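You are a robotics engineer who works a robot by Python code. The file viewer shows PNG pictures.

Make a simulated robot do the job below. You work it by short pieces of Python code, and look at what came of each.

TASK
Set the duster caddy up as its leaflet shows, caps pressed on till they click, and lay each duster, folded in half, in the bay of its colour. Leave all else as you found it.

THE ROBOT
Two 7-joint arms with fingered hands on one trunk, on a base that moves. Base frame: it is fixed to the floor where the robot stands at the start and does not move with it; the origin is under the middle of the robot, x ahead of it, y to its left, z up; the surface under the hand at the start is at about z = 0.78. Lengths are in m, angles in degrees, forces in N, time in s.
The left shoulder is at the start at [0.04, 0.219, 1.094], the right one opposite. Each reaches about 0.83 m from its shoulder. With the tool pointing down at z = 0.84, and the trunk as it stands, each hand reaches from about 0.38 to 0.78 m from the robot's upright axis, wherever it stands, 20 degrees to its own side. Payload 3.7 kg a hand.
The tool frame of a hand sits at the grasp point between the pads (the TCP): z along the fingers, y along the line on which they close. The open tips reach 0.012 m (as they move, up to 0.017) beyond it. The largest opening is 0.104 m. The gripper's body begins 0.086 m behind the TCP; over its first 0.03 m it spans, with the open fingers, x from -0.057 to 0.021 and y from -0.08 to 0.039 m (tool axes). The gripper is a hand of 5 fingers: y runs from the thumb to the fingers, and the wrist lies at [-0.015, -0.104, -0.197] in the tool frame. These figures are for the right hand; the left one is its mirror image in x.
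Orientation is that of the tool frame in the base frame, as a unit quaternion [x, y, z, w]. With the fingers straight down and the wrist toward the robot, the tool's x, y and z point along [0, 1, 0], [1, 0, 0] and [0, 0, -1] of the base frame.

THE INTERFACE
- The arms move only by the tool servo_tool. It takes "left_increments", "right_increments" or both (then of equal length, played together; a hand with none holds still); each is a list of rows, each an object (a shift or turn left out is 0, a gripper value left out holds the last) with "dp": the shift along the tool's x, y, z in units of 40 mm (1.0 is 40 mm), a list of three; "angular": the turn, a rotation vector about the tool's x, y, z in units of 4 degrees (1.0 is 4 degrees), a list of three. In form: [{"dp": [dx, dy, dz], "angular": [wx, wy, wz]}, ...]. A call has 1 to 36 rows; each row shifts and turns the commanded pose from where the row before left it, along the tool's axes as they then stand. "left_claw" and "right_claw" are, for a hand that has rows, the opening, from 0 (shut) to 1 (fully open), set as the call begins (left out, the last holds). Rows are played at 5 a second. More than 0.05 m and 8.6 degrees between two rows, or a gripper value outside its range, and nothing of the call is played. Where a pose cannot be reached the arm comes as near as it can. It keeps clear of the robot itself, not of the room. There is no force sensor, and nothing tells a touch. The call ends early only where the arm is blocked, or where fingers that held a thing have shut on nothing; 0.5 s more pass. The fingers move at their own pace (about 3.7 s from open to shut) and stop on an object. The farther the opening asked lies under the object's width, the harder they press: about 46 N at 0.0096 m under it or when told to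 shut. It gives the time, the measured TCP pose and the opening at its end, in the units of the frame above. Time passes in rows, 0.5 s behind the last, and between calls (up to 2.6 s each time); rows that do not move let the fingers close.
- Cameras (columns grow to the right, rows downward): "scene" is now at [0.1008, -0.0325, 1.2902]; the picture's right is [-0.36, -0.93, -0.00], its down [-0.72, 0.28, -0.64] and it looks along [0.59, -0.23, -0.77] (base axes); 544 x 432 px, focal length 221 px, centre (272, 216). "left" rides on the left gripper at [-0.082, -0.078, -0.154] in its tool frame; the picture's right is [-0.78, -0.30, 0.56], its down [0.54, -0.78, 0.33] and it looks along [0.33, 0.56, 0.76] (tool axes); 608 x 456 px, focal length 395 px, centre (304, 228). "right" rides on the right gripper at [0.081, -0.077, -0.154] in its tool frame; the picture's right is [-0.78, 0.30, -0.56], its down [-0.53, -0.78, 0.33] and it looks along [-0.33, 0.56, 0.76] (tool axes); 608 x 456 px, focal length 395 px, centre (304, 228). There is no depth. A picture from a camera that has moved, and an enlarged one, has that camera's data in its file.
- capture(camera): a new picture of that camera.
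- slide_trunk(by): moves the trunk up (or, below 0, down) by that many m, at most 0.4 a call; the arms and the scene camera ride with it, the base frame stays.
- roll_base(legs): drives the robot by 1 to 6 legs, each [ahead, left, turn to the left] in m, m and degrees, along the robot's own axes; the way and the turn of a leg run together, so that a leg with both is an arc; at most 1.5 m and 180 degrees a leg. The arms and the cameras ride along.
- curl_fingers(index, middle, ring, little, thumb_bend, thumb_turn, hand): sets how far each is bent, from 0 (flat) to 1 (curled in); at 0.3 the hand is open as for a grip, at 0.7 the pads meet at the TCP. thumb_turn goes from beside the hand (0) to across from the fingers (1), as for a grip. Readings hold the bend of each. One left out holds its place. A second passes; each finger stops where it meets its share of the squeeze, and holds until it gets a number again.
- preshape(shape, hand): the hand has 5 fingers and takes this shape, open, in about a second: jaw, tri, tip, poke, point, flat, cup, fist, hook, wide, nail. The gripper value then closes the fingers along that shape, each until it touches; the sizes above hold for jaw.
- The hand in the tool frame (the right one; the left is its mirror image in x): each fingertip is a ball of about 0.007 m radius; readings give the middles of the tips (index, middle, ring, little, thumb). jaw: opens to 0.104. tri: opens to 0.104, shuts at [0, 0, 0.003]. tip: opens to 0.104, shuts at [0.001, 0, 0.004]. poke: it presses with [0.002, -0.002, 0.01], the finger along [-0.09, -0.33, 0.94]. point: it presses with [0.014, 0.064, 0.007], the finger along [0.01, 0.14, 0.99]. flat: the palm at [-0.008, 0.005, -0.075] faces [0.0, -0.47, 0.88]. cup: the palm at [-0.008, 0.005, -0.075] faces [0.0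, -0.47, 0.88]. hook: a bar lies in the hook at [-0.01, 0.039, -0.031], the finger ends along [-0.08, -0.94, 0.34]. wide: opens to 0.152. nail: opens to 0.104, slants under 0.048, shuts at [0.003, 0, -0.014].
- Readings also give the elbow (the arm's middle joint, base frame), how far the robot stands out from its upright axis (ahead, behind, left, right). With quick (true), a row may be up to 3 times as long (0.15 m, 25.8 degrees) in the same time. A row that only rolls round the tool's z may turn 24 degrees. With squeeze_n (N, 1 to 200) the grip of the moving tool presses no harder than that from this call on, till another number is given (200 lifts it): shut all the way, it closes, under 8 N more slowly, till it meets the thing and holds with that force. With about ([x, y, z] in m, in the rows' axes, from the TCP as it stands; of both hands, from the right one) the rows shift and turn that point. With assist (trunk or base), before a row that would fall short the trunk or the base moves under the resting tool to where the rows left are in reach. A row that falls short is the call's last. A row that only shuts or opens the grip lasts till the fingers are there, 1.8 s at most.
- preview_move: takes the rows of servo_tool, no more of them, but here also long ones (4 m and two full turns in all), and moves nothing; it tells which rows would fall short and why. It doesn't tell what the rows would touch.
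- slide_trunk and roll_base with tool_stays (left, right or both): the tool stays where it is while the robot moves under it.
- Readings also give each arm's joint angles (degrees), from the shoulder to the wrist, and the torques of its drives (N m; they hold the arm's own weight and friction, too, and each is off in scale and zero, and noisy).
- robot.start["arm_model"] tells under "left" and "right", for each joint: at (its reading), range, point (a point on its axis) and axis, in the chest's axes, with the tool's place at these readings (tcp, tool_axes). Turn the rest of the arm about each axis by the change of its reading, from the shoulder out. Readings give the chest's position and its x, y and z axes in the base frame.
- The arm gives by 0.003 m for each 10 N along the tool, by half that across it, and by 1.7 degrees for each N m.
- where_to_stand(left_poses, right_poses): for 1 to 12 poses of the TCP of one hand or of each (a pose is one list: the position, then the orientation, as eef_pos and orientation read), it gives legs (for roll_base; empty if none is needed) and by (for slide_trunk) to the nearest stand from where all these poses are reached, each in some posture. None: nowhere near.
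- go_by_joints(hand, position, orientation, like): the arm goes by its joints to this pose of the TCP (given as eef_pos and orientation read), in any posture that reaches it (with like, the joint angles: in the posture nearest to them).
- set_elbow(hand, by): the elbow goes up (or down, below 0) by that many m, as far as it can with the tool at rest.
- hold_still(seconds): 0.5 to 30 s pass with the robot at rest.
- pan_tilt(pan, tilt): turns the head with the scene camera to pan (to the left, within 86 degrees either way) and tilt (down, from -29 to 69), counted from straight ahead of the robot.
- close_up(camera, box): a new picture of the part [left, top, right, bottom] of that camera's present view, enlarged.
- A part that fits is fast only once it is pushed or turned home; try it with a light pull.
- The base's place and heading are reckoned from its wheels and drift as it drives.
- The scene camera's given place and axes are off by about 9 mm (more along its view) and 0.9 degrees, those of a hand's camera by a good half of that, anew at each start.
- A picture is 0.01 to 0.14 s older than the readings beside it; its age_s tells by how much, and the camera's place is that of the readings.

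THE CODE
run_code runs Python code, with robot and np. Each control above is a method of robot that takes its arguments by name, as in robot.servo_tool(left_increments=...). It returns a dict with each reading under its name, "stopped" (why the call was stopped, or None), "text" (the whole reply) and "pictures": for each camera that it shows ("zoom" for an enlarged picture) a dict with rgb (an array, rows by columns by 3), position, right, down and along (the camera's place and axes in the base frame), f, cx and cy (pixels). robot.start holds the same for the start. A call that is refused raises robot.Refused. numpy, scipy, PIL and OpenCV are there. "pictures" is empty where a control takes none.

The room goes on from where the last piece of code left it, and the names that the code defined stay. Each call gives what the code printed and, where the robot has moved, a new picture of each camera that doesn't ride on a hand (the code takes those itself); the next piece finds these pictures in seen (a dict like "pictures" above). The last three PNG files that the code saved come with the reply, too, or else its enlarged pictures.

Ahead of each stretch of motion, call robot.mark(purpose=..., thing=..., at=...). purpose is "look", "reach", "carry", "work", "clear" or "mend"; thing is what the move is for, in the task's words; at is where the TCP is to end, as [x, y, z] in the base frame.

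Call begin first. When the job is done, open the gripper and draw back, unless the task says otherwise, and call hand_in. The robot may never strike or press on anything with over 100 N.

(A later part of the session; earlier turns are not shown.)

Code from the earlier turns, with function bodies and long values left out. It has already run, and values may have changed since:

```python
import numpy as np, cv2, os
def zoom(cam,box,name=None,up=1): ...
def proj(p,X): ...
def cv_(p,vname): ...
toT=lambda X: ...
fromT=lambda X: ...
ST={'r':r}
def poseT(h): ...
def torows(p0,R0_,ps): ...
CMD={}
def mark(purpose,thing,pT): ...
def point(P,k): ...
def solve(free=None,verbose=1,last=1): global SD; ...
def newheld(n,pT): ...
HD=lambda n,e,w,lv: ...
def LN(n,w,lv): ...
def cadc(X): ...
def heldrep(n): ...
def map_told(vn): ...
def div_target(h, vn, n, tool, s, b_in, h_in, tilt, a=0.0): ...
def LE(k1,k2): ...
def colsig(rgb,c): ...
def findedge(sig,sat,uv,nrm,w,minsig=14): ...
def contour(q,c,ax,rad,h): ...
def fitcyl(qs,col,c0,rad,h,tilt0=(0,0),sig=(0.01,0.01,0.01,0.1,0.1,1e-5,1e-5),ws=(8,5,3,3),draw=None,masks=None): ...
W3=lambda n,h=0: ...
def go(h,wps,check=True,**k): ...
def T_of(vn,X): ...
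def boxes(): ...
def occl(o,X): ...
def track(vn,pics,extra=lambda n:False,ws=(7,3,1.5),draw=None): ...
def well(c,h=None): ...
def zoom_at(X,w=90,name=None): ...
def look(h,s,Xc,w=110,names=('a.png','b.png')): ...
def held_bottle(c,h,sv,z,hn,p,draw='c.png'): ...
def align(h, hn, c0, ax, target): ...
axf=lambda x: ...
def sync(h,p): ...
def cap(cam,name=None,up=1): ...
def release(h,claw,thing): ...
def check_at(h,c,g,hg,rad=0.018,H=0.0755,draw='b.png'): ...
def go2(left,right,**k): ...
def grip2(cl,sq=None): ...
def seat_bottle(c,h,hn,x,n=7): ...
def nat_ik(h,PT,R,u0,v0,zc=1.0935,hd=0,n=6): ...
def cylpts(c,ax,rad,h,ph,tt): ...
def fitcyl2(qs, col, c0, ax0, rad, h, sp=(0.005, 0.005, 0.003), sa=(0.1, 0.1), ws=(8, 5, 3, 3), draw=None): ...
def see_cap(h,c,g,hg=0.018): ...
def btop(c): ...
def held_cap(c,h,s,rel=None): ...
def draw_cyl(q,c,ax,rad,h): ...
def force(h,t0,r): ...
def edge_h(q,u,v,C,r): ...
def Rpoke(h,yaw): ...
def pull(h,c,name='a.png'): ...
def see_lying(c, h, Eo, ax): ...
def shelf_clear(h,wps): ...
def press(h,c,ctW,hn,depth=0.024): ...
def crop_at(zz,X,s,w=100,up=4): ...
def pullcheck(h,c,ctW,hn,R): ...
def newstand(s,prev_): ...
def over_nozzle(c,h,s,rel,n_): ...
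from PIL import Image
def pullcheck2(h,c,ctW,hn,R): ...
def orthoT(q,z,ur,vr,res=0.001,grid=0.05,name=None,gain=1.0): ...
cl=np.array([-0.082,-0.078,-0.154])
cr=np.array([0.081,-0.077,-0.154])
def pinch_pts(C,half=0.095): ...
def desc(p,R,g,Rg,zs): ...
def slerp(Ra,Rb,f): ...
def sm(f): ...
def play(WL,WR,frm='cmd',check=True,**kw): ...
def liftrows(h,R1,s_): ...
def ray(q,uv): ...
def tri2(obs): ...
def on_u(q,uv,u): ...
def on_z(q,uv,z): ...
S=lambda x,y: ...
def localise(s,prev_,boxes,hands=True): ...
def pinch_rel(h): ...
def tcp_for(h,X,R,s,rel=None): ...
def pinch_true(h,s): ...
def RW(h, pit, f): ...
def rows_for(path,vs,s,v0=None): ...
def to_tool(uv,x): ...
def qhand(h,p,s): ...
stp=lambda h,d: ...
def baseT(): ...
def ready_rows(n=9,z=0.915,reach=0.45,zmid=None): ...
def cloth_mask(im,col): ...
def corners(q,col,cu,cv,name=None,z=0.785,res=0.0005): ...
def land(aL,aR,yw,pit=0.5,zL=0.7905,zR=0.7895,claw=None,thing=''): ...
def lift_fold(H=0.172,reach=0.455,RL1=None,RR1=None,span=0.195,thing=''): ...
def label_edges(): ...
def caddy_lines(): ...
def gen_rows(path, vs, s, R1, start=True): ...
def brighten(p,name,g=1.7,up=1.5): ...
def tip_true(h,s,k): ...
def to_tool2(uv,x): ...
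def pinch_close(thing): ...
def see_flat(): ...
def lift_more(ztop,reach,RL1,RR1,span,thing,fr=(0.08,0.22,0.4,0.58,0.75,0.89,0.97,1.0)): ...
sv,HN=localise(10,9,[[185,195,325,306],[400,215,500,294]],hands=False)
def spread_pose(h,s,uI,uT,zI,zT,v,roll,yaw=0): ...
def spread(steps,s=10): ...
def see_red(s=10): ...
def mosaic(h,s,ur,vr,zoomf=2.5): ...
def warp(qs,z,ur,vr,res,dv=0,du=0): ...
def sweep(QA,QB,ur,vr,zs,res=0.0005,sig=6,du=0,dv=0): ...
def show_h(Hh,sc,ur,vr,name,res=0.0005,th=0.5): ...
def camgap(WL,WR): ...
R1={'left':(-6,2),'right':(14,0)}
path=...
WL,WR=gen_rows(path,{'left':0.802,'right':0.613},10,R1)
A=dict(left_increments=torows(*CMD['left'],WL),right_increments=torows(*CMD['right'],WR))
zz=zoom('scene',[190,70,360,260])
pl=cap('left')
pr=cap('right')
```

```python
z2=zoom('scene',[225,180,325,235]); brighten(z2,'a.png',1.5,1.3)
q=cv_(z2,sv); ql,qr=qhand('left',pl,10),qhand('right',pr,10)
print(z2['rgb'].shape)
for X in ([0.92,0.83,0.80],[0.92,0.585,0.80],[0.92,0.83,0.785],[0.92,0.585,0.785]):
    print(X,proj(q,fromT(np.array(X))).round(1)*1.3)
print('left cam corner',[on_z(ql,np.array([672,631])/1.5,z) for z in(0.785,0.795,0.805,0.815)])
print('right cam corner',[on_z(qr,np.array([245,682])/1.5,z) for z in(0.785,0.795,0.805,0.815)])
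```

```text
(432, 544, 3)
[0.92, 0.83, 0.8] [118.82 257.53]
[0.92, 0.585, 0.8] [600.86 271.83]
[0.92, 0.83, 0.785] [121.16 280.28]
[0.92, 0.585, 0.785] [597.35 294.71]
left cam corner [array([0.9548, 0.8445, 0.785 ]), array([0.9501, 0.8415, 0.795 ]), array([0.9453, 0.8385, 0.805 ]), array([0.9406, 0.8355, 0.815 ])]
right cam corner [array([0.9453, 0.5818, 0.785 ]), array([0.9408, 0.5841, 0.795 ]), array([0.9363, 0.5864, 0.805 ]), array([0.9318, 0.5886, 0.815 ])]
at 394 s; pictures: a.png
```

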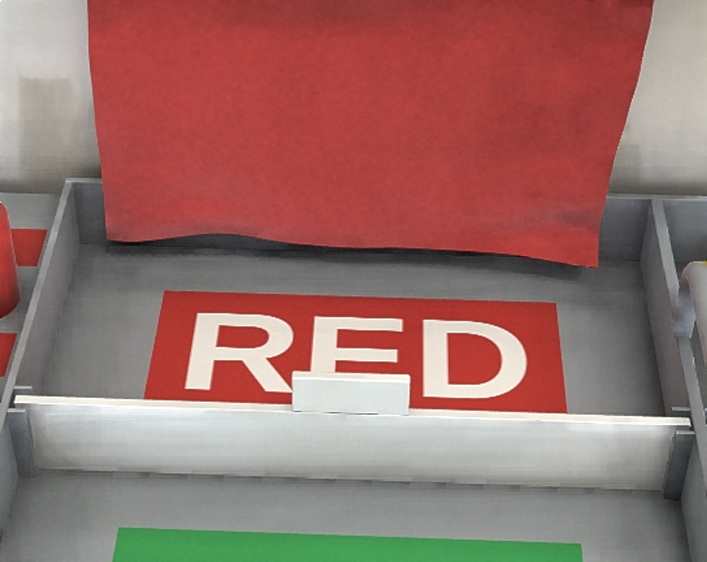

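```python
print(tri2([(q,np.array([107,240])/1.3),(ql,np.array([672,631])/1.5)]))
print(tri2([(q,np.array([597,267])/1.3),(qr,np.array([245,683])/1.5)]))
for u in(0.92,0.93,0.94): print(u,[on_u(q,np.array(x)/1.3,u) for x in([107,240],[230,234],[400,250],[597,267])])
qq=cv_(zz,sv)
print([on_u(qq,np.array(x)/1.3,0.925) for x in([237,205],[360,211],[485,218],[243,330],[477,320])])
z3=zoom('scene',[225,125,330,165]); brighten(z3,'a.png',1.7,1.5)
```

```text
(array([0.9549, 0.8436, 0.7843]), [1.0, 1.0])
(array([0.9457, 0.5819, 0.783 ]), [0.8, 0.8])
0.92 [array([0.92  , 0.835 , 0.8111]), array([0.92  , 0.7725, 0.8172]), array([0.92  , 0.687 , 0.8102]), array([0.92  , 0.5873, 0.8031])]
0.93 [array([0.93  , 0.8372, 0.8033]), array([0.93  , 0.7737, 0.8095]), array([0.93  , 0.6868, 0.8025]), array([0.93  , 0.5855, 0.7952])]
0.94 [array([0.94  , 0.8394, 0.7955]), array([0.94  , 0.7748, 0.8019]), array([0.94  , 0.6866, 0.7947]), array([0.94  , 0.5837, 0.7873])]
[array([0.925 , 0.8291, 1.0366]), array([0.925 , 0.7077, 1.0333]), array([0.925 , 0.5845, 1.0291]), array([0.925 , 0.8372, 0.892 ]), array([0.925 , 0.5761, 0.9132])]
at 394 s; pictures: a.png
```

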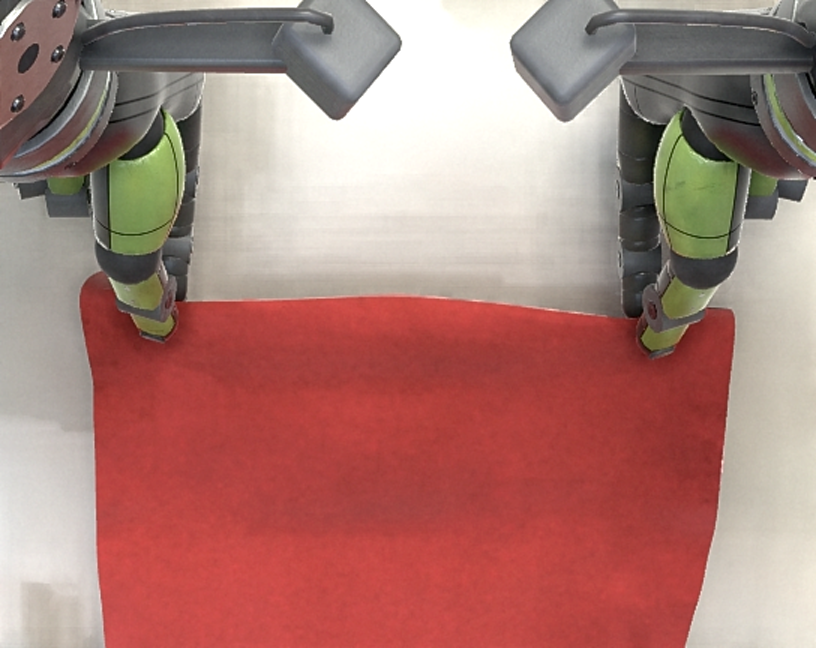

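```python
zl=zoom('left',[340,300,608,456]); zr=zoom('right',[0,300,268,456])
brighten(zl,'b.png',1.5,1.5); brighten(zr,'c.png',1.5,1.5)
print('left: caddy corner',on_z(ql,np.array([620,628])/1.5,0.826))
z2b=zoom('scene',[230,190,275,215]); brighten(z2b,'a.png',1.8,1.3)
```

```text
(p, q, pts, name, up=2, rad=0.007, lines=(), col=(0, 255, 255))
left: caddy corner [0.9509 0.8596 0.826 ]
at 394 s; pictures: b.png, c.png, a.png
```

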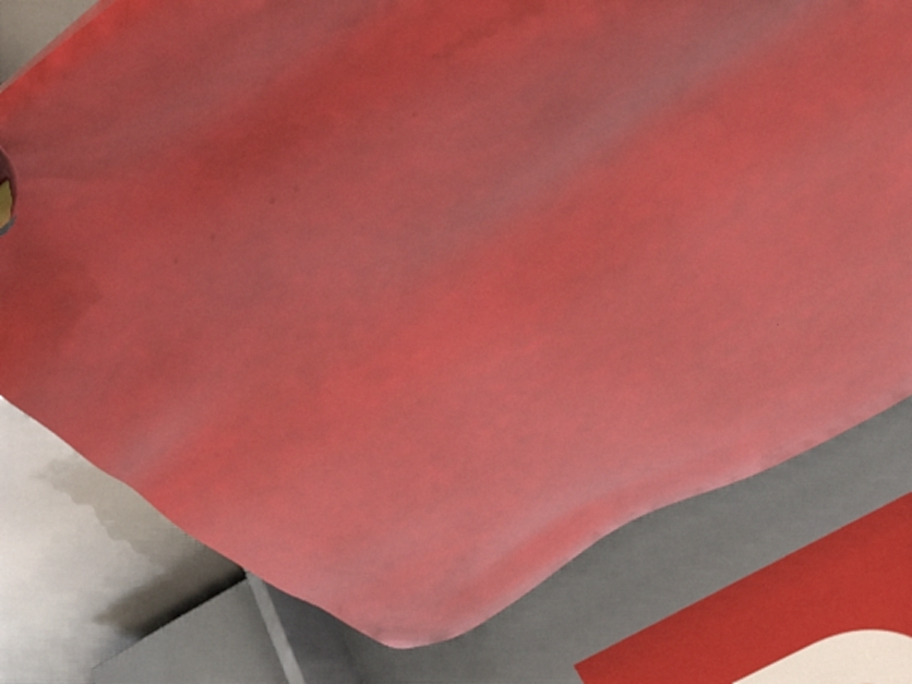

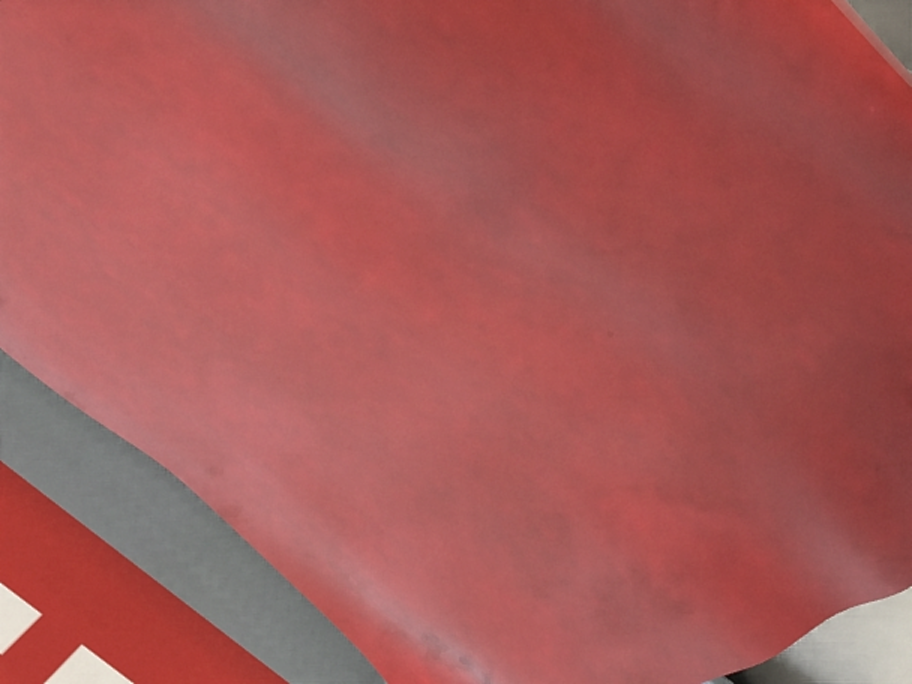

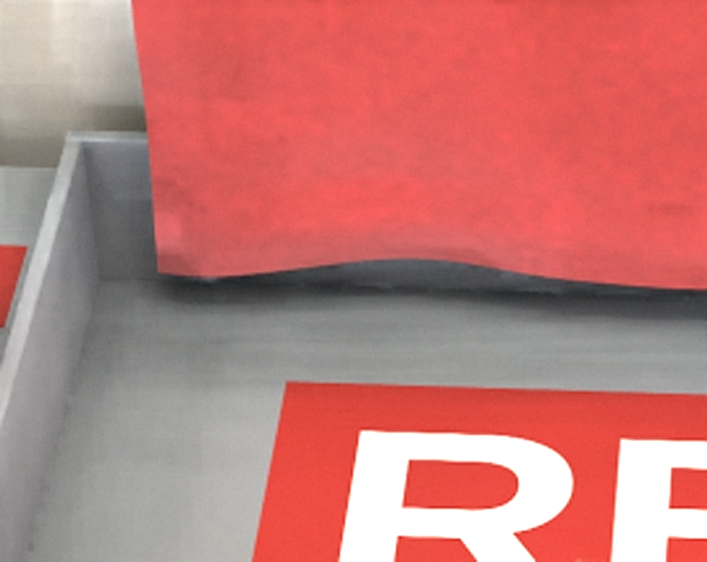

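```python
REL={h:pinch_rel(h) for h in('left','right')}
R1={'left':(-4,0),'right':(8,2)}
path=[(0.914,1.029,20,0.03),(0.902,1.025,20,0.1),(0.886,1.014,19,0.22),(0.868,0.997,18,0.38),(0.849,0.977,17,0.55),(0.831,0.957,16,0.72),(0.815,0.938,15,0.86),(0.804,0.921,15,0.95),(0.798,0.909,15,1.0),(0.797,0.904,15,1.0)]
WL,WR=gen_rows(path,{'left':0.802,'right':0.613},10,R1)
print(camgap(WL,WR))
mark('work','red duster',(WL[-1][0]+WR[-1][0])/2)
r=play(WL,WR)
for h in('left','right'): print(h,pinch_true(h,10).round(4))
zz=zoom('scene',[200,140,350,260]); brighten(zz,'a.png',1.4,1.3)
pl=cap('left'); pr=cap('right'); brighten(pl,'b.png',1.4); brighten(pr,'c.png',1.3)
```

```text
[0.076 0.076 0.075 0.074 0.073 0.071 0.07  0.07  0.069 0.069]
every row is in reach
t 396.1 stopped None base [0.323, 0.63, -13.8] chest z 1.0898
left T [0.7893 0.7697 0.9059] ypr [-5.7 14.9 -0. ] open 0.0085 q [69.4, 28.2, -64.8, 95.1, 30.7, -74.5, 54.6] elb [0.48 1.04 1.  ]
right T [0.7898 0.5702 0.9056] ypr [ 6.7 14.8  2.2] open 0.0014 q [69.1, 33.7, -64.4, 96.3, 35.2, -69.2, 52.5] elb [0.47 0.3  1.  ]
  left err [-1.4 -2.8 -0.4] tips [[-0.0018, 0.0076, 0.0034], [-0.0006, -0.0081, 0.0018]]
  right err [-2.4 -0.6 -1.8] tips [[0.0032, 0.0007, 0.0028], [0.0002, -0.0139, 0.0028]]
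left [0.7953 0.7993 0.9033]
right [0.7946 0.6123 0.9023]
at 396 s; pictures: scene, a.png, b.png, c.png
```

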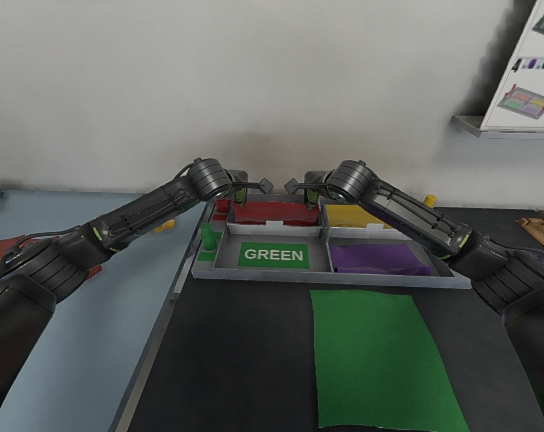

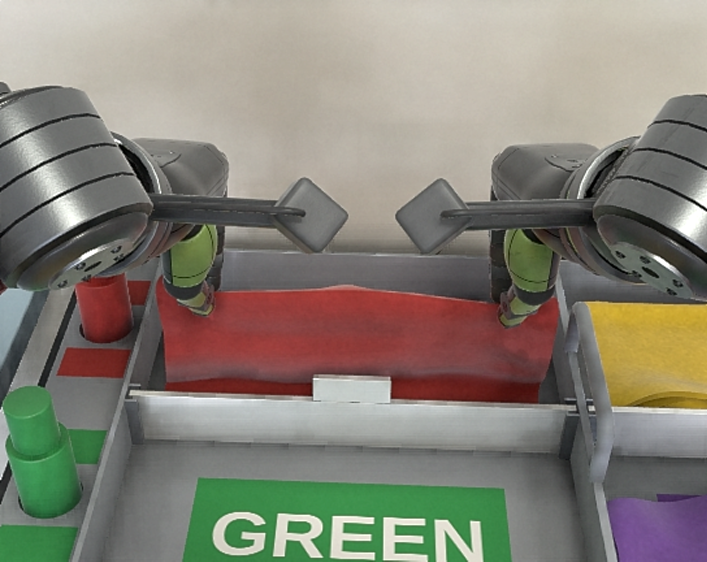

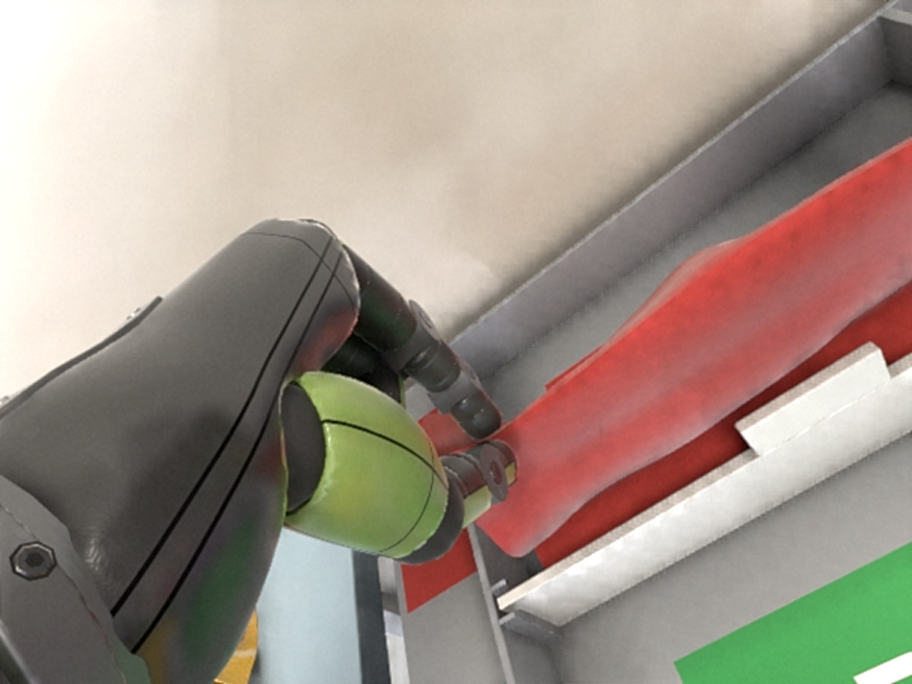

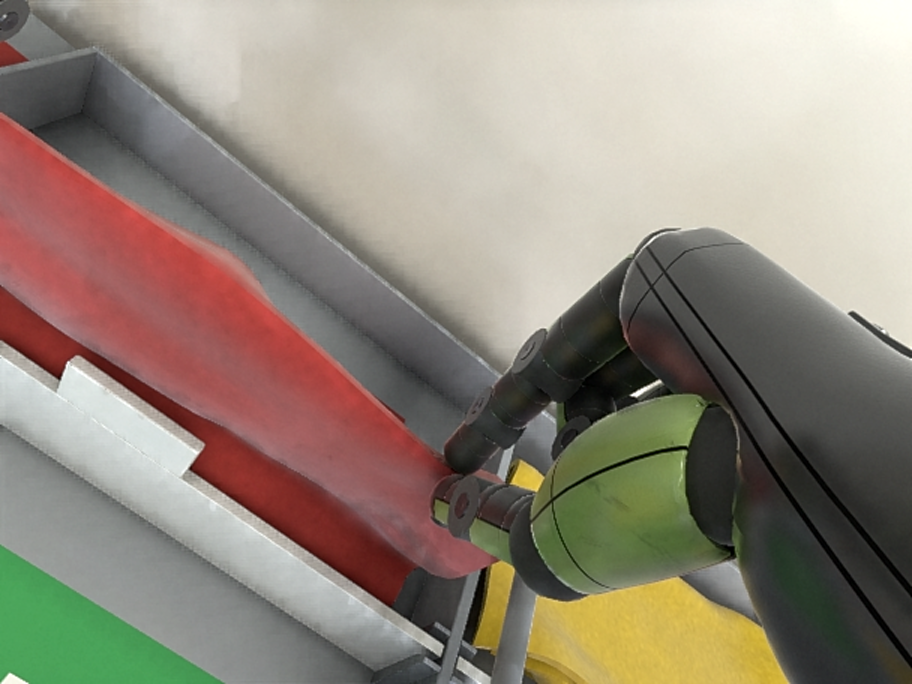

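```python
ql,qr=qhand('left',pl,10),qhand('right',pr,10); qs=cv_(zz,sv)
ims=[orthoT(x,0.785,(0.77,0.97),(0.54,0.88),0.0005,gain=1.6) for x in(ql,qr,cv_(z2,sv))]
Image.fromarray(np.vstack(ims)).save('a.png')
zl=zoom('left',[300,180,608,411]); zr=zoom('right',[60,220,368,451])
brighten(zl,'b.png',1.7,1.5); brighten(zr,'c.png',1.8,1.5)
```

```text
at 396 s; pictures: a.png, b.png, c.png
```

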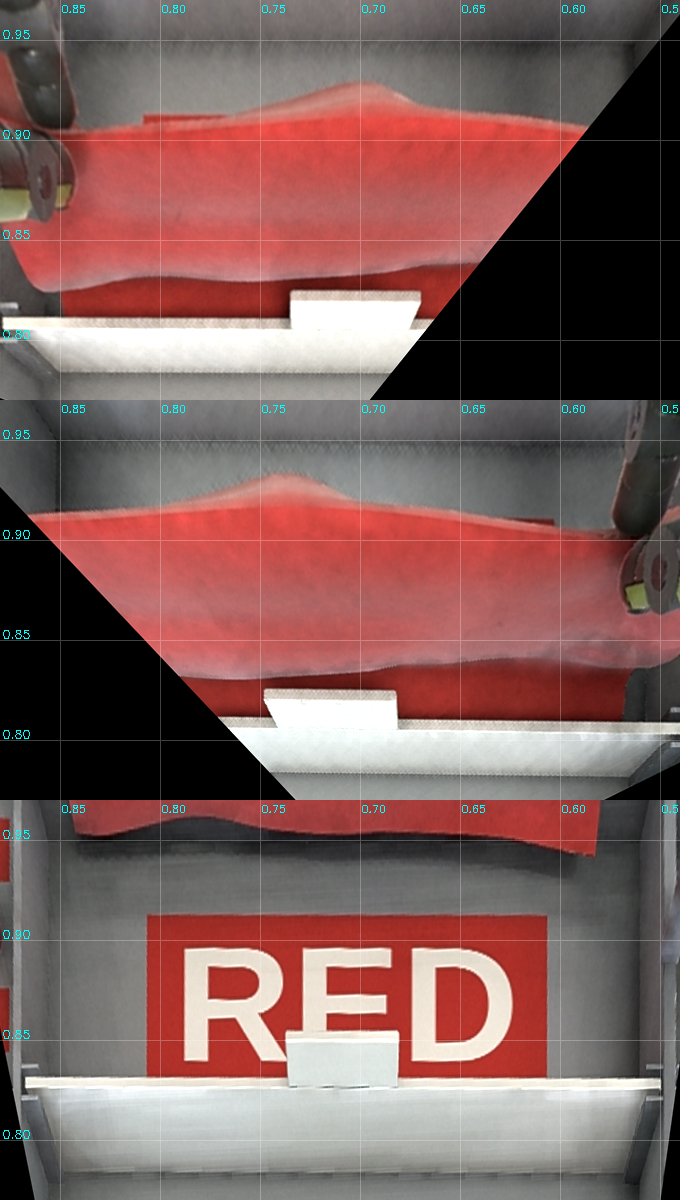

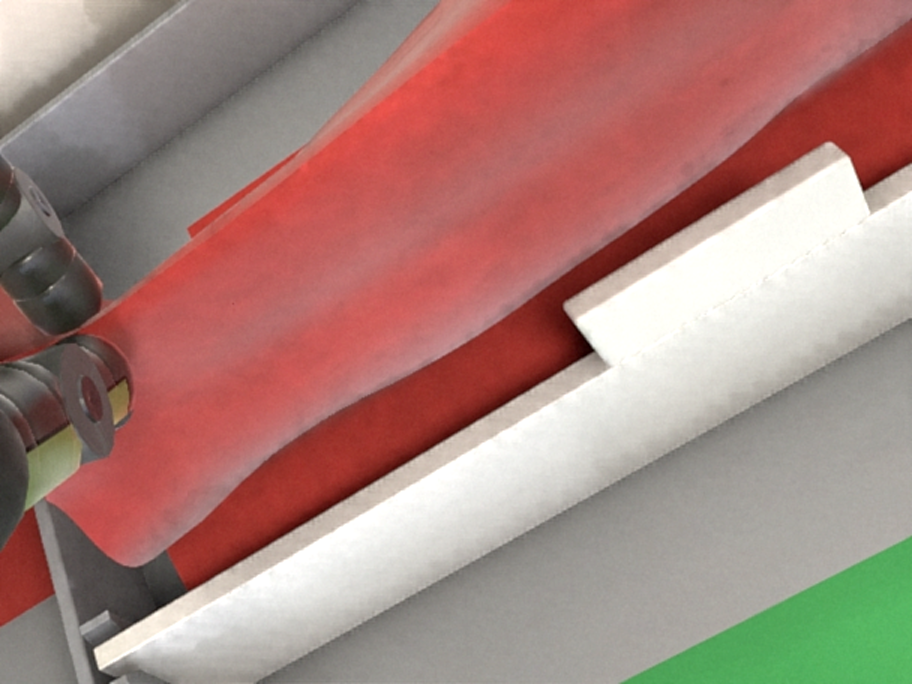

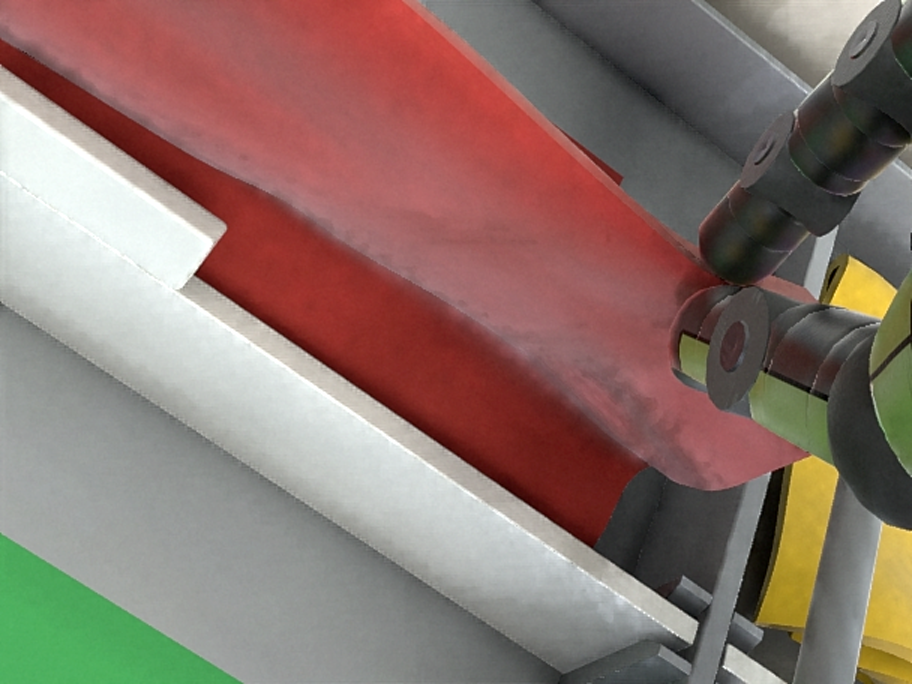

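```python
print('cams',toT(ql['position']).round(3),toT(qr['position']).round(3),toT(qs['position']).round(3))
z4=zoom('scene',[228,195,273,230]); z5=zoom('scene',[285,195,330,230])
brighten(z4,'a.png',1.8,1.2); brighten(z5,'b.png',1.8,1.2)
```

```text
cams [0.669 0.733 1.043] [0.673 0.675 1.037] [0.298 0.7   1.293]
at 396 s; pictures: a.png, b.png
```

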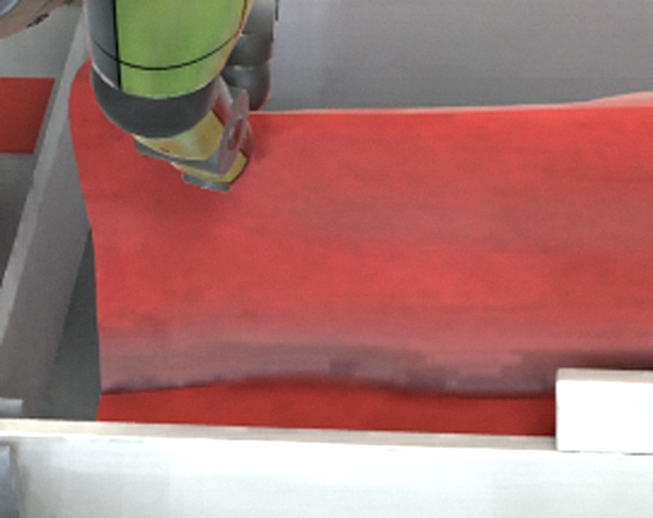

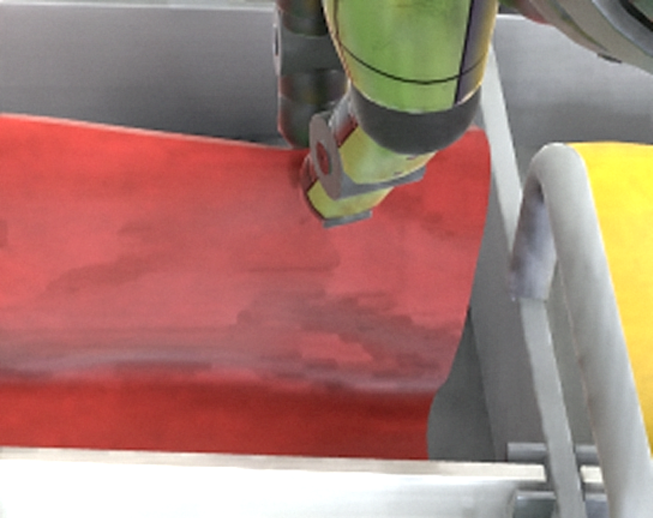

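```python
ur,vr=(0.775,0.86),(0.60,0.80)
QL=mosaic('left',10,ur,vr); QR=mosaic('right',10,ur,vr)
zs=np.arange(0.783,0.9,0.002)
Hh,sc=sweep(QL,QR,ur,vr,zs,du=0.002,dv=-0.004)
for u in np.arange(0.78,0.86,0.005):
    i=int((ur[1]-u)/0.0005)-1
    print('%.3f'%u,' '.join('%.3f(%.1f)'%(Hh[i,j],sc[i,j]) for j in(60,100,140,180,220,260,300,340)))
q4,q5=cv_(z4,sv),cv_(z5,sv)
print('scene left edge of dark part',[on_z(q4,np.array([99,410])/1.2,z) for z in(0.787,0.80,0.815,0.83)])
print('scene right edge of dark part',[on_z(q5,np.array([428,430])/1.2,z) for z in(0.787,0.80,0.815,0.83)])
qzl,qzr=qhand('left',zl,10),qhand('right',zr,10)
print('left',[[on_z(qzl,np.array(x)/1.5,z) for x in([168,552],[185,588])] for z in(0.787,0.80,0.815,0.83)])
print('right',[[on_z(qzr,np.array(x)/1.5,z) for x in([645,468],[620,490],[595,547])] for z in(0.787,0.80,0.815,0.83)])
```

```text
0.780 0.783(-0.0) 0.867(0.6) 0.895(0.5) 0.875(0.4) 0.831(0.3) 0.891(0.0) 0.783(0.0) 0.783(0.0)
0.785 0.783(-0.0) 0.859(0.6) 0.887(0.5) 0.855(0.4) 0.829(0.3) 0.867(0.1) 0.783(0.0) 0.783(0.0)
0.790 0.881(0.2) 0.851(0.6) 0.871(0.6) 0.867(0.5) 0.899(0.2) 0.845(0.4) 0.783(0.0) 0.783(0.0)
0.795 0.847(0.3) 0.843(0.6) 0.849(0.6) 0.841(0.5) 0.899(0.5) 0.899(0.4) 0.783(0.0) 0.783(0.0)
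0.800 0.837(0.5) 0.835(0.6) 0.843(0.7) 0.831(0.5) 0.899(0.5) 0.899(0.5) 0.783(0.0) 0.783(0.0)
0.805 0.807(0.5) 0.827(0.7) 0.899(0.8) 0.899(0.6) 0.897(0.6) 0.897(0.5) 0.887(0.1) 0.783(0.0)
0.810 0.799(0.5) 0.819(0.7) 0.895(0.8) 0.899(0.8) 0.827(0.6) 0.893(0.5) 0.865(0.1) 0.783(0.0)
0.815 0.789(0.5) 0.813(0.7) 0.815(0.8) 0.893(0.7) 0.813(0.8) 0.825(0.5) 0.845(0.3) 0.783(0.0)
0.820 0.783(0.5) 0.807(0.8) 0.807(0.8) 0.801(0.7) 0.807(0.8) 0.817(0.5) 0.817(0.3) 0.783(0.0)
0.825 0.833(0.6) 0.799(0.8) 0.799(0.8) 0.795(0.8) 0.799(0.8) 0.809(0.5) 0.795(0.5) 0.783(0.0)
0.830 0.829(0.7) 0.787(0.9) 0.789(0.9) 0.787(0.8) 0.791(0.7) 0.801(0.6) 0.787(0.6) 0.783(0.0)
0.835 0.783(0.6) 0.783(0.9) 0.783(0.9) 0.783(0.8) 0.785(0.6) 0.783(0.6) 0.795(0.7) 0.783(0.0)
0.840 0.825(0.6) 0.875(0.4) 0.783(0.7) 0.833(0.5) 0.801(0.5) 0.783(0.6) 0.789(0.7) 0.783(0.0)
0.845 0.825(0.6) 0.869(0.6) 0.849(0.4) 0.827(0.6) 0.793(0.6) 0.859(0.4) 0.783(0.7) 0.827(0.2)
0.850 0.821(0.6) 0.865(0.6) 0.867(0.4) 0.855(0.5) 0.839(0.6) 0.855(0.5) 0.805(0.4) 0.823(0.3)
0.855 0.795(0.7) 0.861(0.8) 0.863(0.6) 0.849(0.6) 0.861(0.8) 0.861(0.6) 0.829(0.5) 0.817(0.4)
scene left edge of dark part [array([0.8335, 0.8422, 0.787 ]), array([0.8197, 0.8385, 0.8   ]), array([0.8038, 0.8343, 0.815 ]), array([0.7879, 0.8301, 0.83  ])]
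scene right edge of dark part [array([0.8392, 0.5755, 0.787 ]), array([0.8253, 0.5787, 0.8   ]), array([0.8092, 0.5824, 0.815 ]), array([0.7931, 0.586 , 0.83  ])]
left [[array([0.8226, 0.8488, 0.787 ]), array([0.8118, 0.8476, 0.787 ])], [array([0.8148, 0.843 , 0.8   ]), array([0.8045, 0.8418, 0.8   ])], [array([0.8058, 0.8362, 0.815 ]), array([0.7962, 0.8351, 0.815 ])], [array([0.7968, 0.8294, 0.83  ]), array([0.7878, 0.8284, 0.83  ])]]
right [[array([0.8335, 0.5651, 0.787 ]), array([0.8246, 0.5693, 0.787 ]), array([0.8089, 0.5702, 0.787 ])], [array([0.8252, 0.5708, 0.8   ]), array([0.8167, 0.5748, 0.8   ]), array([0.8018, 0.5756, 0.8   ])], [array([0.8156, 0.5774, 0.815 ]), array([0.8076, 0.5812, 0.815 ]), array([0.7937, 0.5819, 0.815 ])], [array([0.8059, 0.584 , 0.83  ]), array([0.7985, 0.5875, 0.83  ]), array([0.7855, 0.5882, 0.83  ])]]
at 396 s; pictures: 873_zoom.png, 874_zoom.png, 875_zoom.png
```

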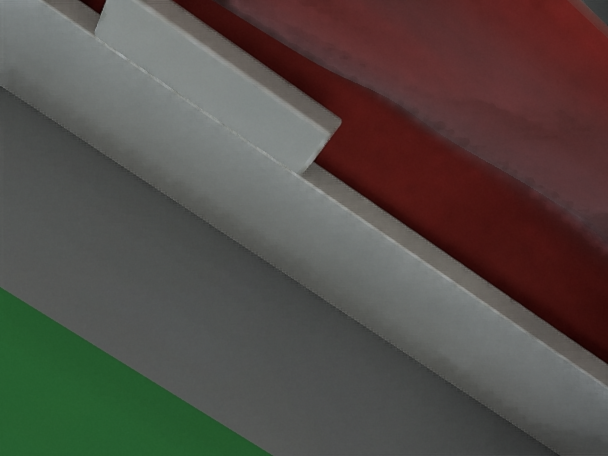

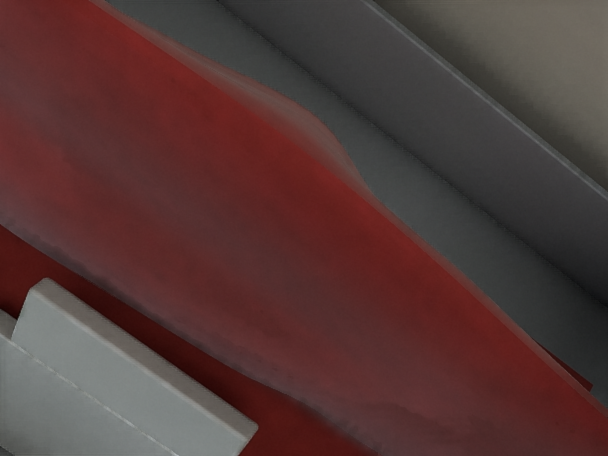

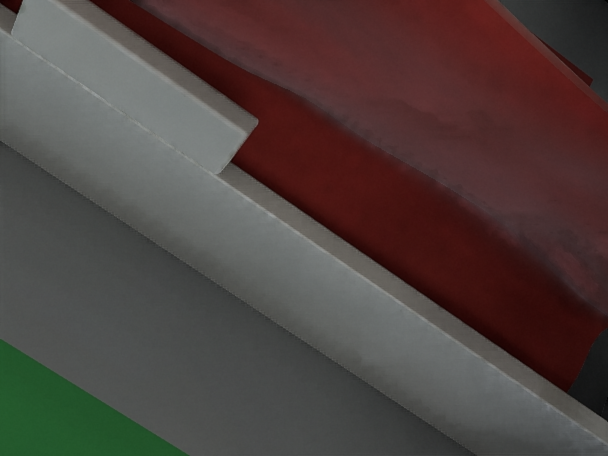

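```python
REL={h:pinch_rel(h) for h in('left','right')}
R1={'left':(-2,-3),'right':(4,5)}
path=[(0.797,0.909,3,0.25),(0.798,0.918,3,0.6),(0.799,0.926,3,0.88),(0.80,0.93,3,1.0)]
WL,WR=gen_rows(path,{'left':0.802,'right':0.613},10,R1)
print(camgap(WL,WR))
for h,W in(('left',WL),('right',WR)): pass
A=dict(left_increments=torows(*CMD['left'],WL),right_increments=torows(*CMD['right'],WR))
print(robot.preview_move(**A)['text'].split('\n')[0])
for R1_ in({'left':(-4,0),'right':(8,2)},{'left':(-5,0),'right':(8,0)}):
    a,b=gen_rows(path,{'left':0.802,'right':0.613},10,R1_); print(camgap(a,b),robot.preview_move(left_increments=torows(*CMD['left'],a),right_increments=torows(*CMD['right'],b))['text'].split('\n')[0])
```

```text
[0.067 0.068 0.07  0.07 ]
every row is in reach
[0.066 0.064 0.063 0.063] every row is in reach
[0.065 0.062 0.06  0.059] every row is in reach
at 396 s; pictures: scene
```

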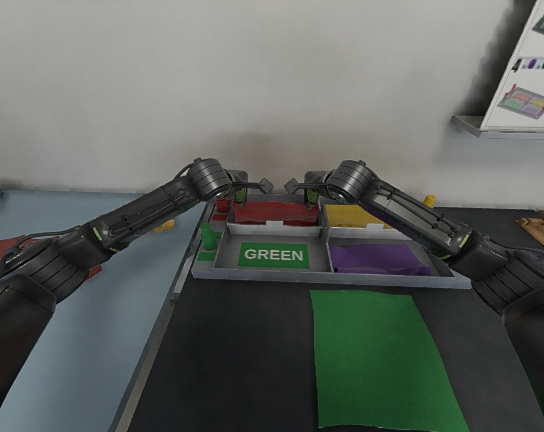

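```python
path=[(0.798,0.909,3,0.25),(0.80,0.918,3,0.6),(0.802,0.926,3,0.88),(0.803,0.93,3,1.0)]
WL,WR=gen_rows(path,{'left':0.802,'right':0.613},10,R1)
mark('mend','red duster',(WL[-1][0]+WR[-1][0])/2)
r=play(WL,WR)
for h in('left','right'): print(h,pinch_true(h,10).round(4))
def look_red(g=1.5,ur=(0.77,0.97)):
    global pl,pr,ql,qr,zz,qs
    zz=zoom('scene',[200,140,350,260]); pl=cap('left'); pr=cap('right'); brighten(pl,'b.png',g); brighten(pr,'c.png',g)
    ql,qr=qhand('left',pl,10),qhand('right',pr,10); qs=cv_(zz,sv)
    Image.fromarray(np.vstack([orthoT(x,0.787,ur,(0.54,0.88),0.0005,gain=1.6) for x in(ql,qr)])).save('a.png')
look_red()
```

```text
every row is in reach
t 397.8 stopped None base [0.323, 0.63, -13.8] chest z 1.0902
left T [0.7963 0.7697 0.9319] ypr [-3.5  2.9 -3. ] open 0.0061 q [75.7, 23.1, -60.9, 82.8, 45.0, -81.4, 47.4] elb [0.5  1.01 1.03]
right T [0.7976 0.5694 0.9307] ypr [2.5 3.  5.3] open 0.0014 q [76.5, 28.5, -62.9, 84.3, 49.4, -77.6, 48.0] elb [0.49 0.33 1.03]
  left err [-1.3 -2.7 -0.6] tips [[-0.0018, 0.0076, 0.0034], [-0.0006, -0.0081, 0.0018]]
  right err [-1.3 -0.7 -1.3] tips [[0.0032, 0.0007, 0.0028], [0.0002, -0.0139, 0.0028]]
left [0.8018 0.7993 0.9294]
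right [0.8017 0.6123 0.9287]
at 398 s; pictures: scene, b.png, c.png, a.png
```

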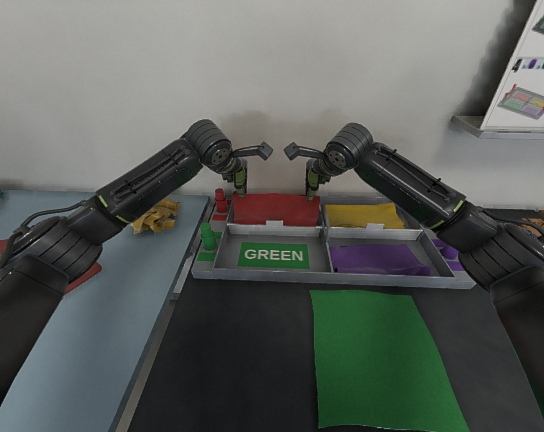

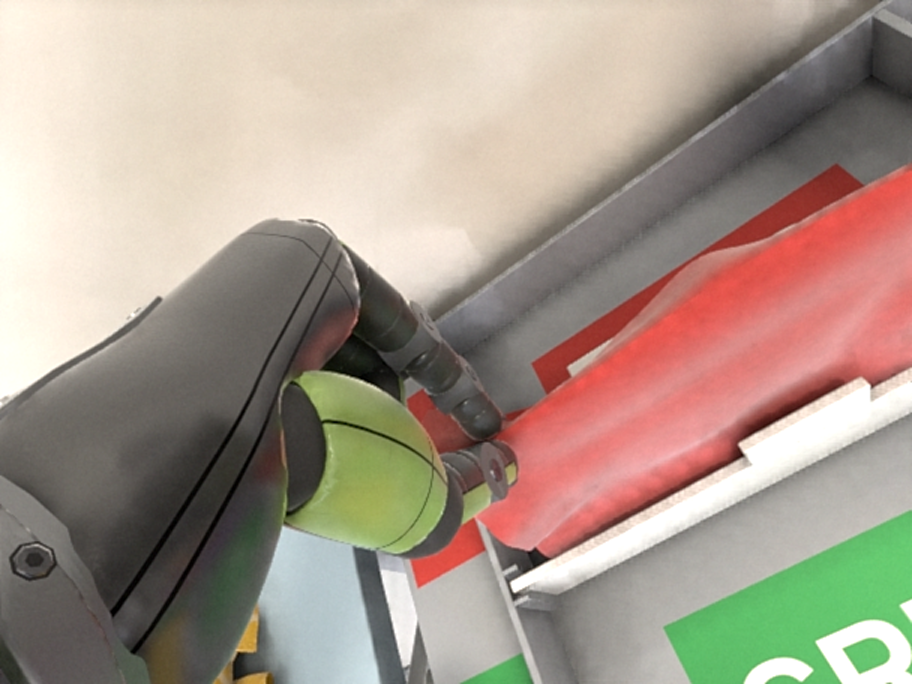

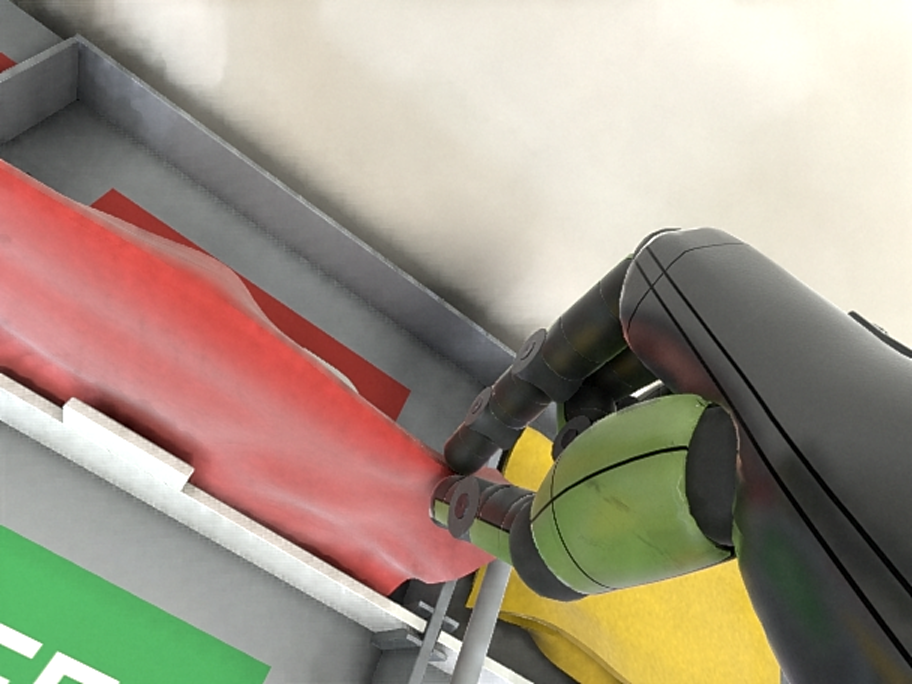

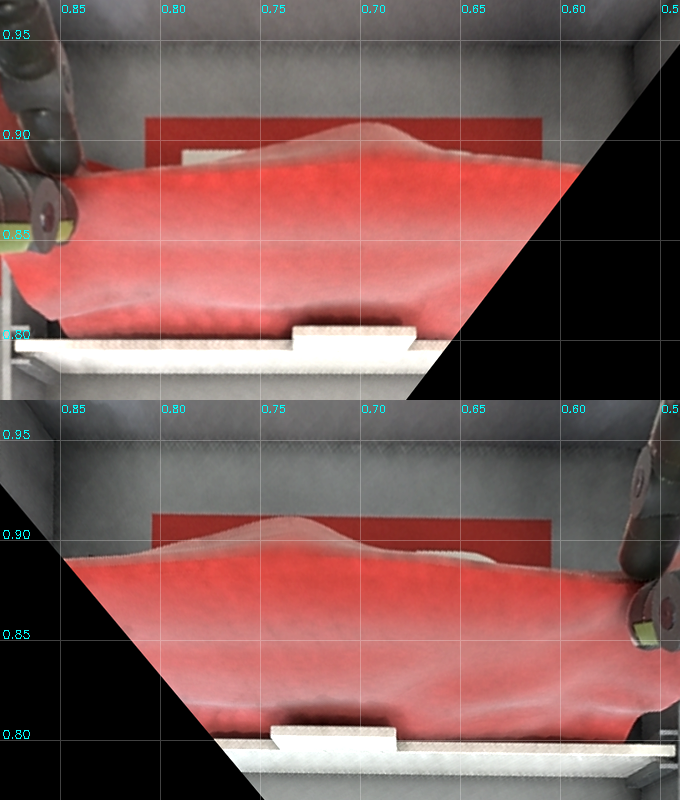

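```python
REL={h:pinch_rel(h) for h in('left','right')}
R1={'left':(-6,2),'right':(14,0)}
path=[(0.807,0.936,20,0.05),(0.818,0.95,20,0.18),(0.836,0.971,20,0.38),(0.857,0.994,20,0.58),(0.878,1.014,20,0.76),(0.897,1.028,20,0.89),(0.912,1.034,20,0.96),(0.922,1.035,20,1.0),(0.927,1.034,20,1.0),(0.928,1.032,20,1.0)]
WL,WR=gen_rows(path,{'left':0.802,'right':0.613},10,R1)
print(camgap(WL,WR))
mark('mend','red duster',(WL[-1][0]+WR[-1][0])/2)
r=play(WL,WR)
for h in('left','right'): print(h,pinch_true(h,10).round(4))
z2=zoom('scene',[225,160,325,235]); brighten(z2,'a.png',1.5,1.3)
pl=cap('left'); pr=cap('right'); brighten(pl,'b.png',1.4); brighten(pr,'c.png',1.3)
```

```text
[0.068 0.069 0.07  0.072 0.075 0.077 0.078 0.079 0.079 0.079]
every row is in reach
t 400.4 stopped None base [0.323, 0.63, -13.8] chest z 1.0901
left T [0.9218 0.7668 1.0344] ypr [-7.3 20.   1.9] open 0.0056 q [87.2, 10.9, -59.3, 52.5, 38.8, -62.0, 30.8] elb [0.52 0.95 1.09]
right T [0.9232 0.5665 1.0344] ypr [12.6 19.8  0.1] open 0.0011 q [87.2, 16.8, -59.3, 53.0, 50.2, -57.5, 20.5] elb [0.52 0.39 1.09]
  left err [ 0.1 -2.1 -0.2] tips [[-0.002, 0.0078, 0.0032], [-0.0004, -0.008, 0.002]]
  right err [ 0.3 -1.4 -1.5] tips [[0.0032, 0.0007, 0.0028], [0.0002, -0.0139, 0.0028]]
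left [0.9283 0.7999 1.0319]
right [0.9283 0.6116 1.0305]
at 401 s; pictures: scene, a.png, b.png, c.png
```

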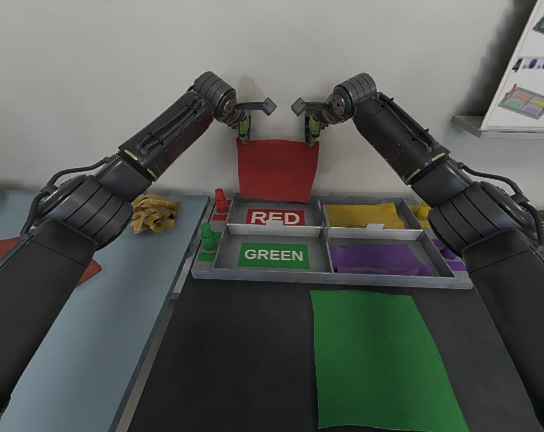

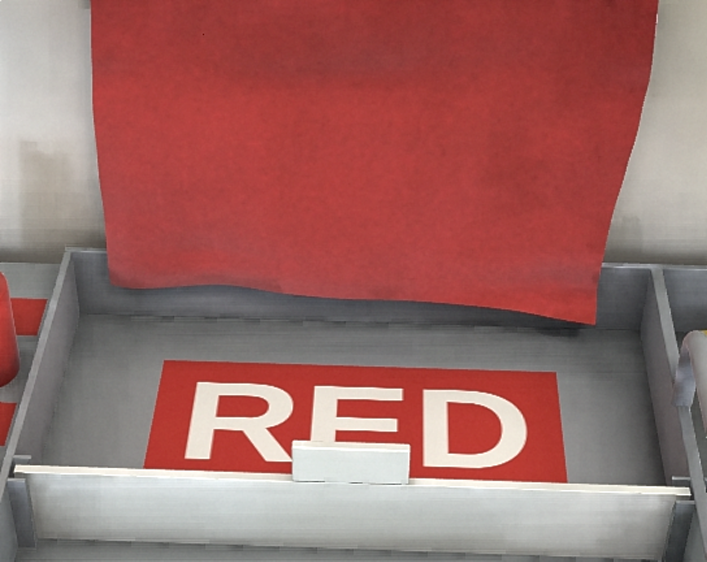

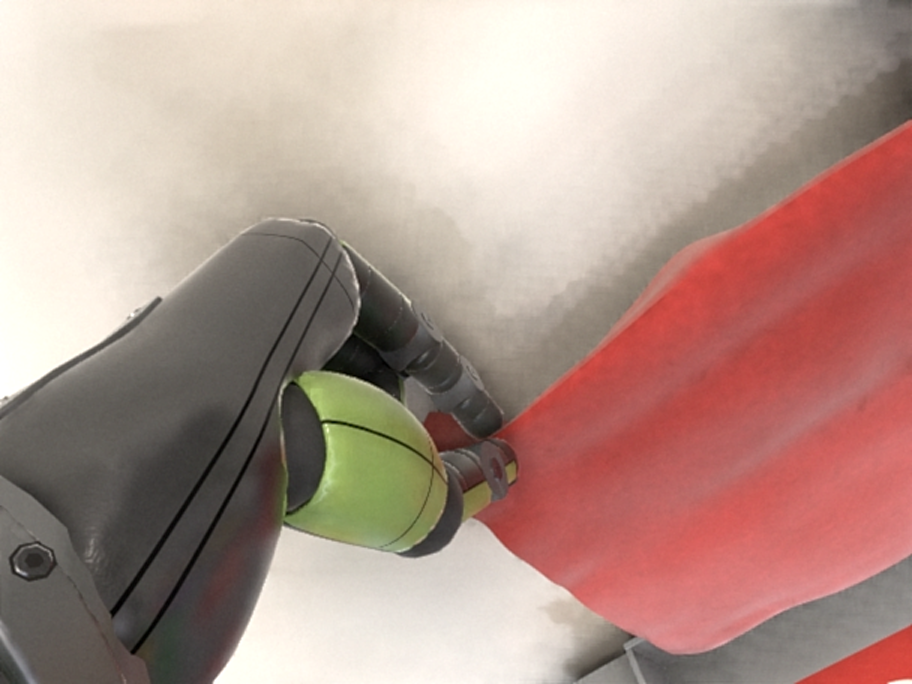

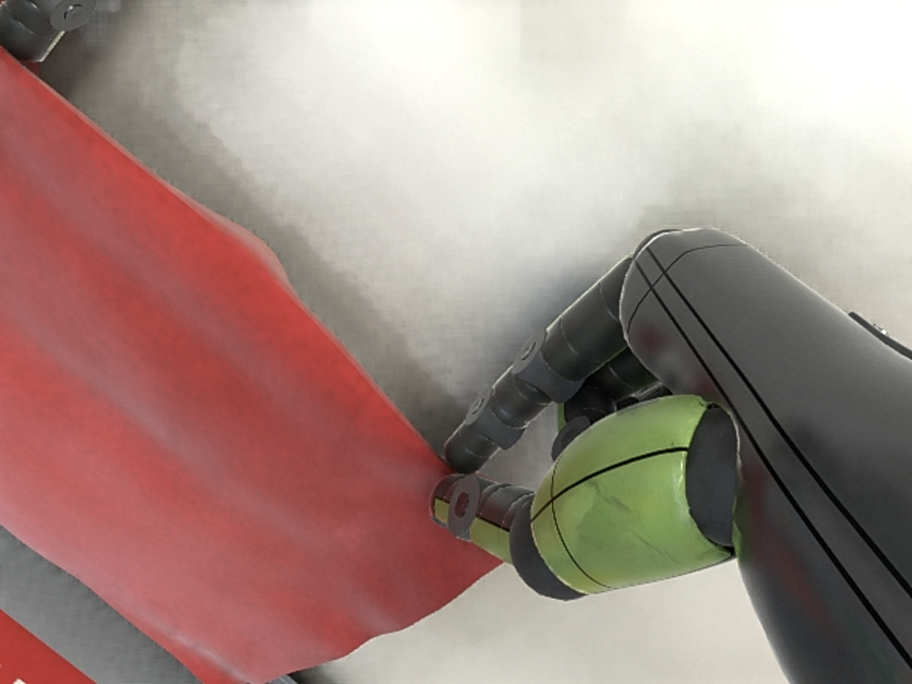

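```python
REL={h:pinch_rel(h) for h in('left','right')}
R1={'left':(-2,-3),'right':(4,5)}
path=[(0.926,1.028,20,0.01),(0.919,1.018,20,0.05),(0.906,1.001,19,0.15),(0.889,0.981,16,0.32),(0.870,0.96,12,0.52),(0.852,0.94,9,0.72),(0.836,0.923,6,0.88),(0.824,0.912,5,0.97),(0.819,0.907,5,1.0)]
WL,WR=gen_rows(path,{'left':0.802,'right':0.613},10,R1)
WL=[(p+np.array([0,0,-0.010*min(1,(i+1)/2)]),R) for i,(p,R) in enumerate(WL)]
print(camgap(WL,WR))
mark('work','red duster',(WL[-1][0]+WR[-1][0])/2)
r=play(WL,WR)
for h in('left','right'): print(h,pinch_true(h,10).round(4))
look_red()
```

```text
[0.078 0.078 0.078 0.077 0.075 0.074 0.072 0.072 0.072]
every row is in reach
t 403.3 stopped None base [0.323, 0.63, -13.8] chest z 1.0897
left T [0.8124 0.7695 0.8993] ypr [-3.6  4.7 -3.1] open 0.0054 q [72.6, 22.5, -62.1, 80.0, 41.5, -75.6, 47.0] elb [0.5  1.01 1.01]
right T [0.814  0.5691 0.9076] ypr [2.5 5.  5.2] open 0.0011 q [73.5, 27.5, -62.5, 81.7, 45.4, -73.3, 47.1] elb [0.49 0.33 1.02]
  left err [-0.9 -2.4 -0.2] tips [[-0.0013, 0.0069, 0.0031], [-0.001, -0.0093, 0.0018]]
  right err [-0.8 -0.6 -1.6] tips [[0.0032, 0.0007, 0.0028], [0.0002, -0.0139, 0.0028]]
left [0.817  0.7997 0.8968]
right [0.8182 0.6124 0.9054]
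at 404 s; pictures: scene, b.png, c.png, a.png
```

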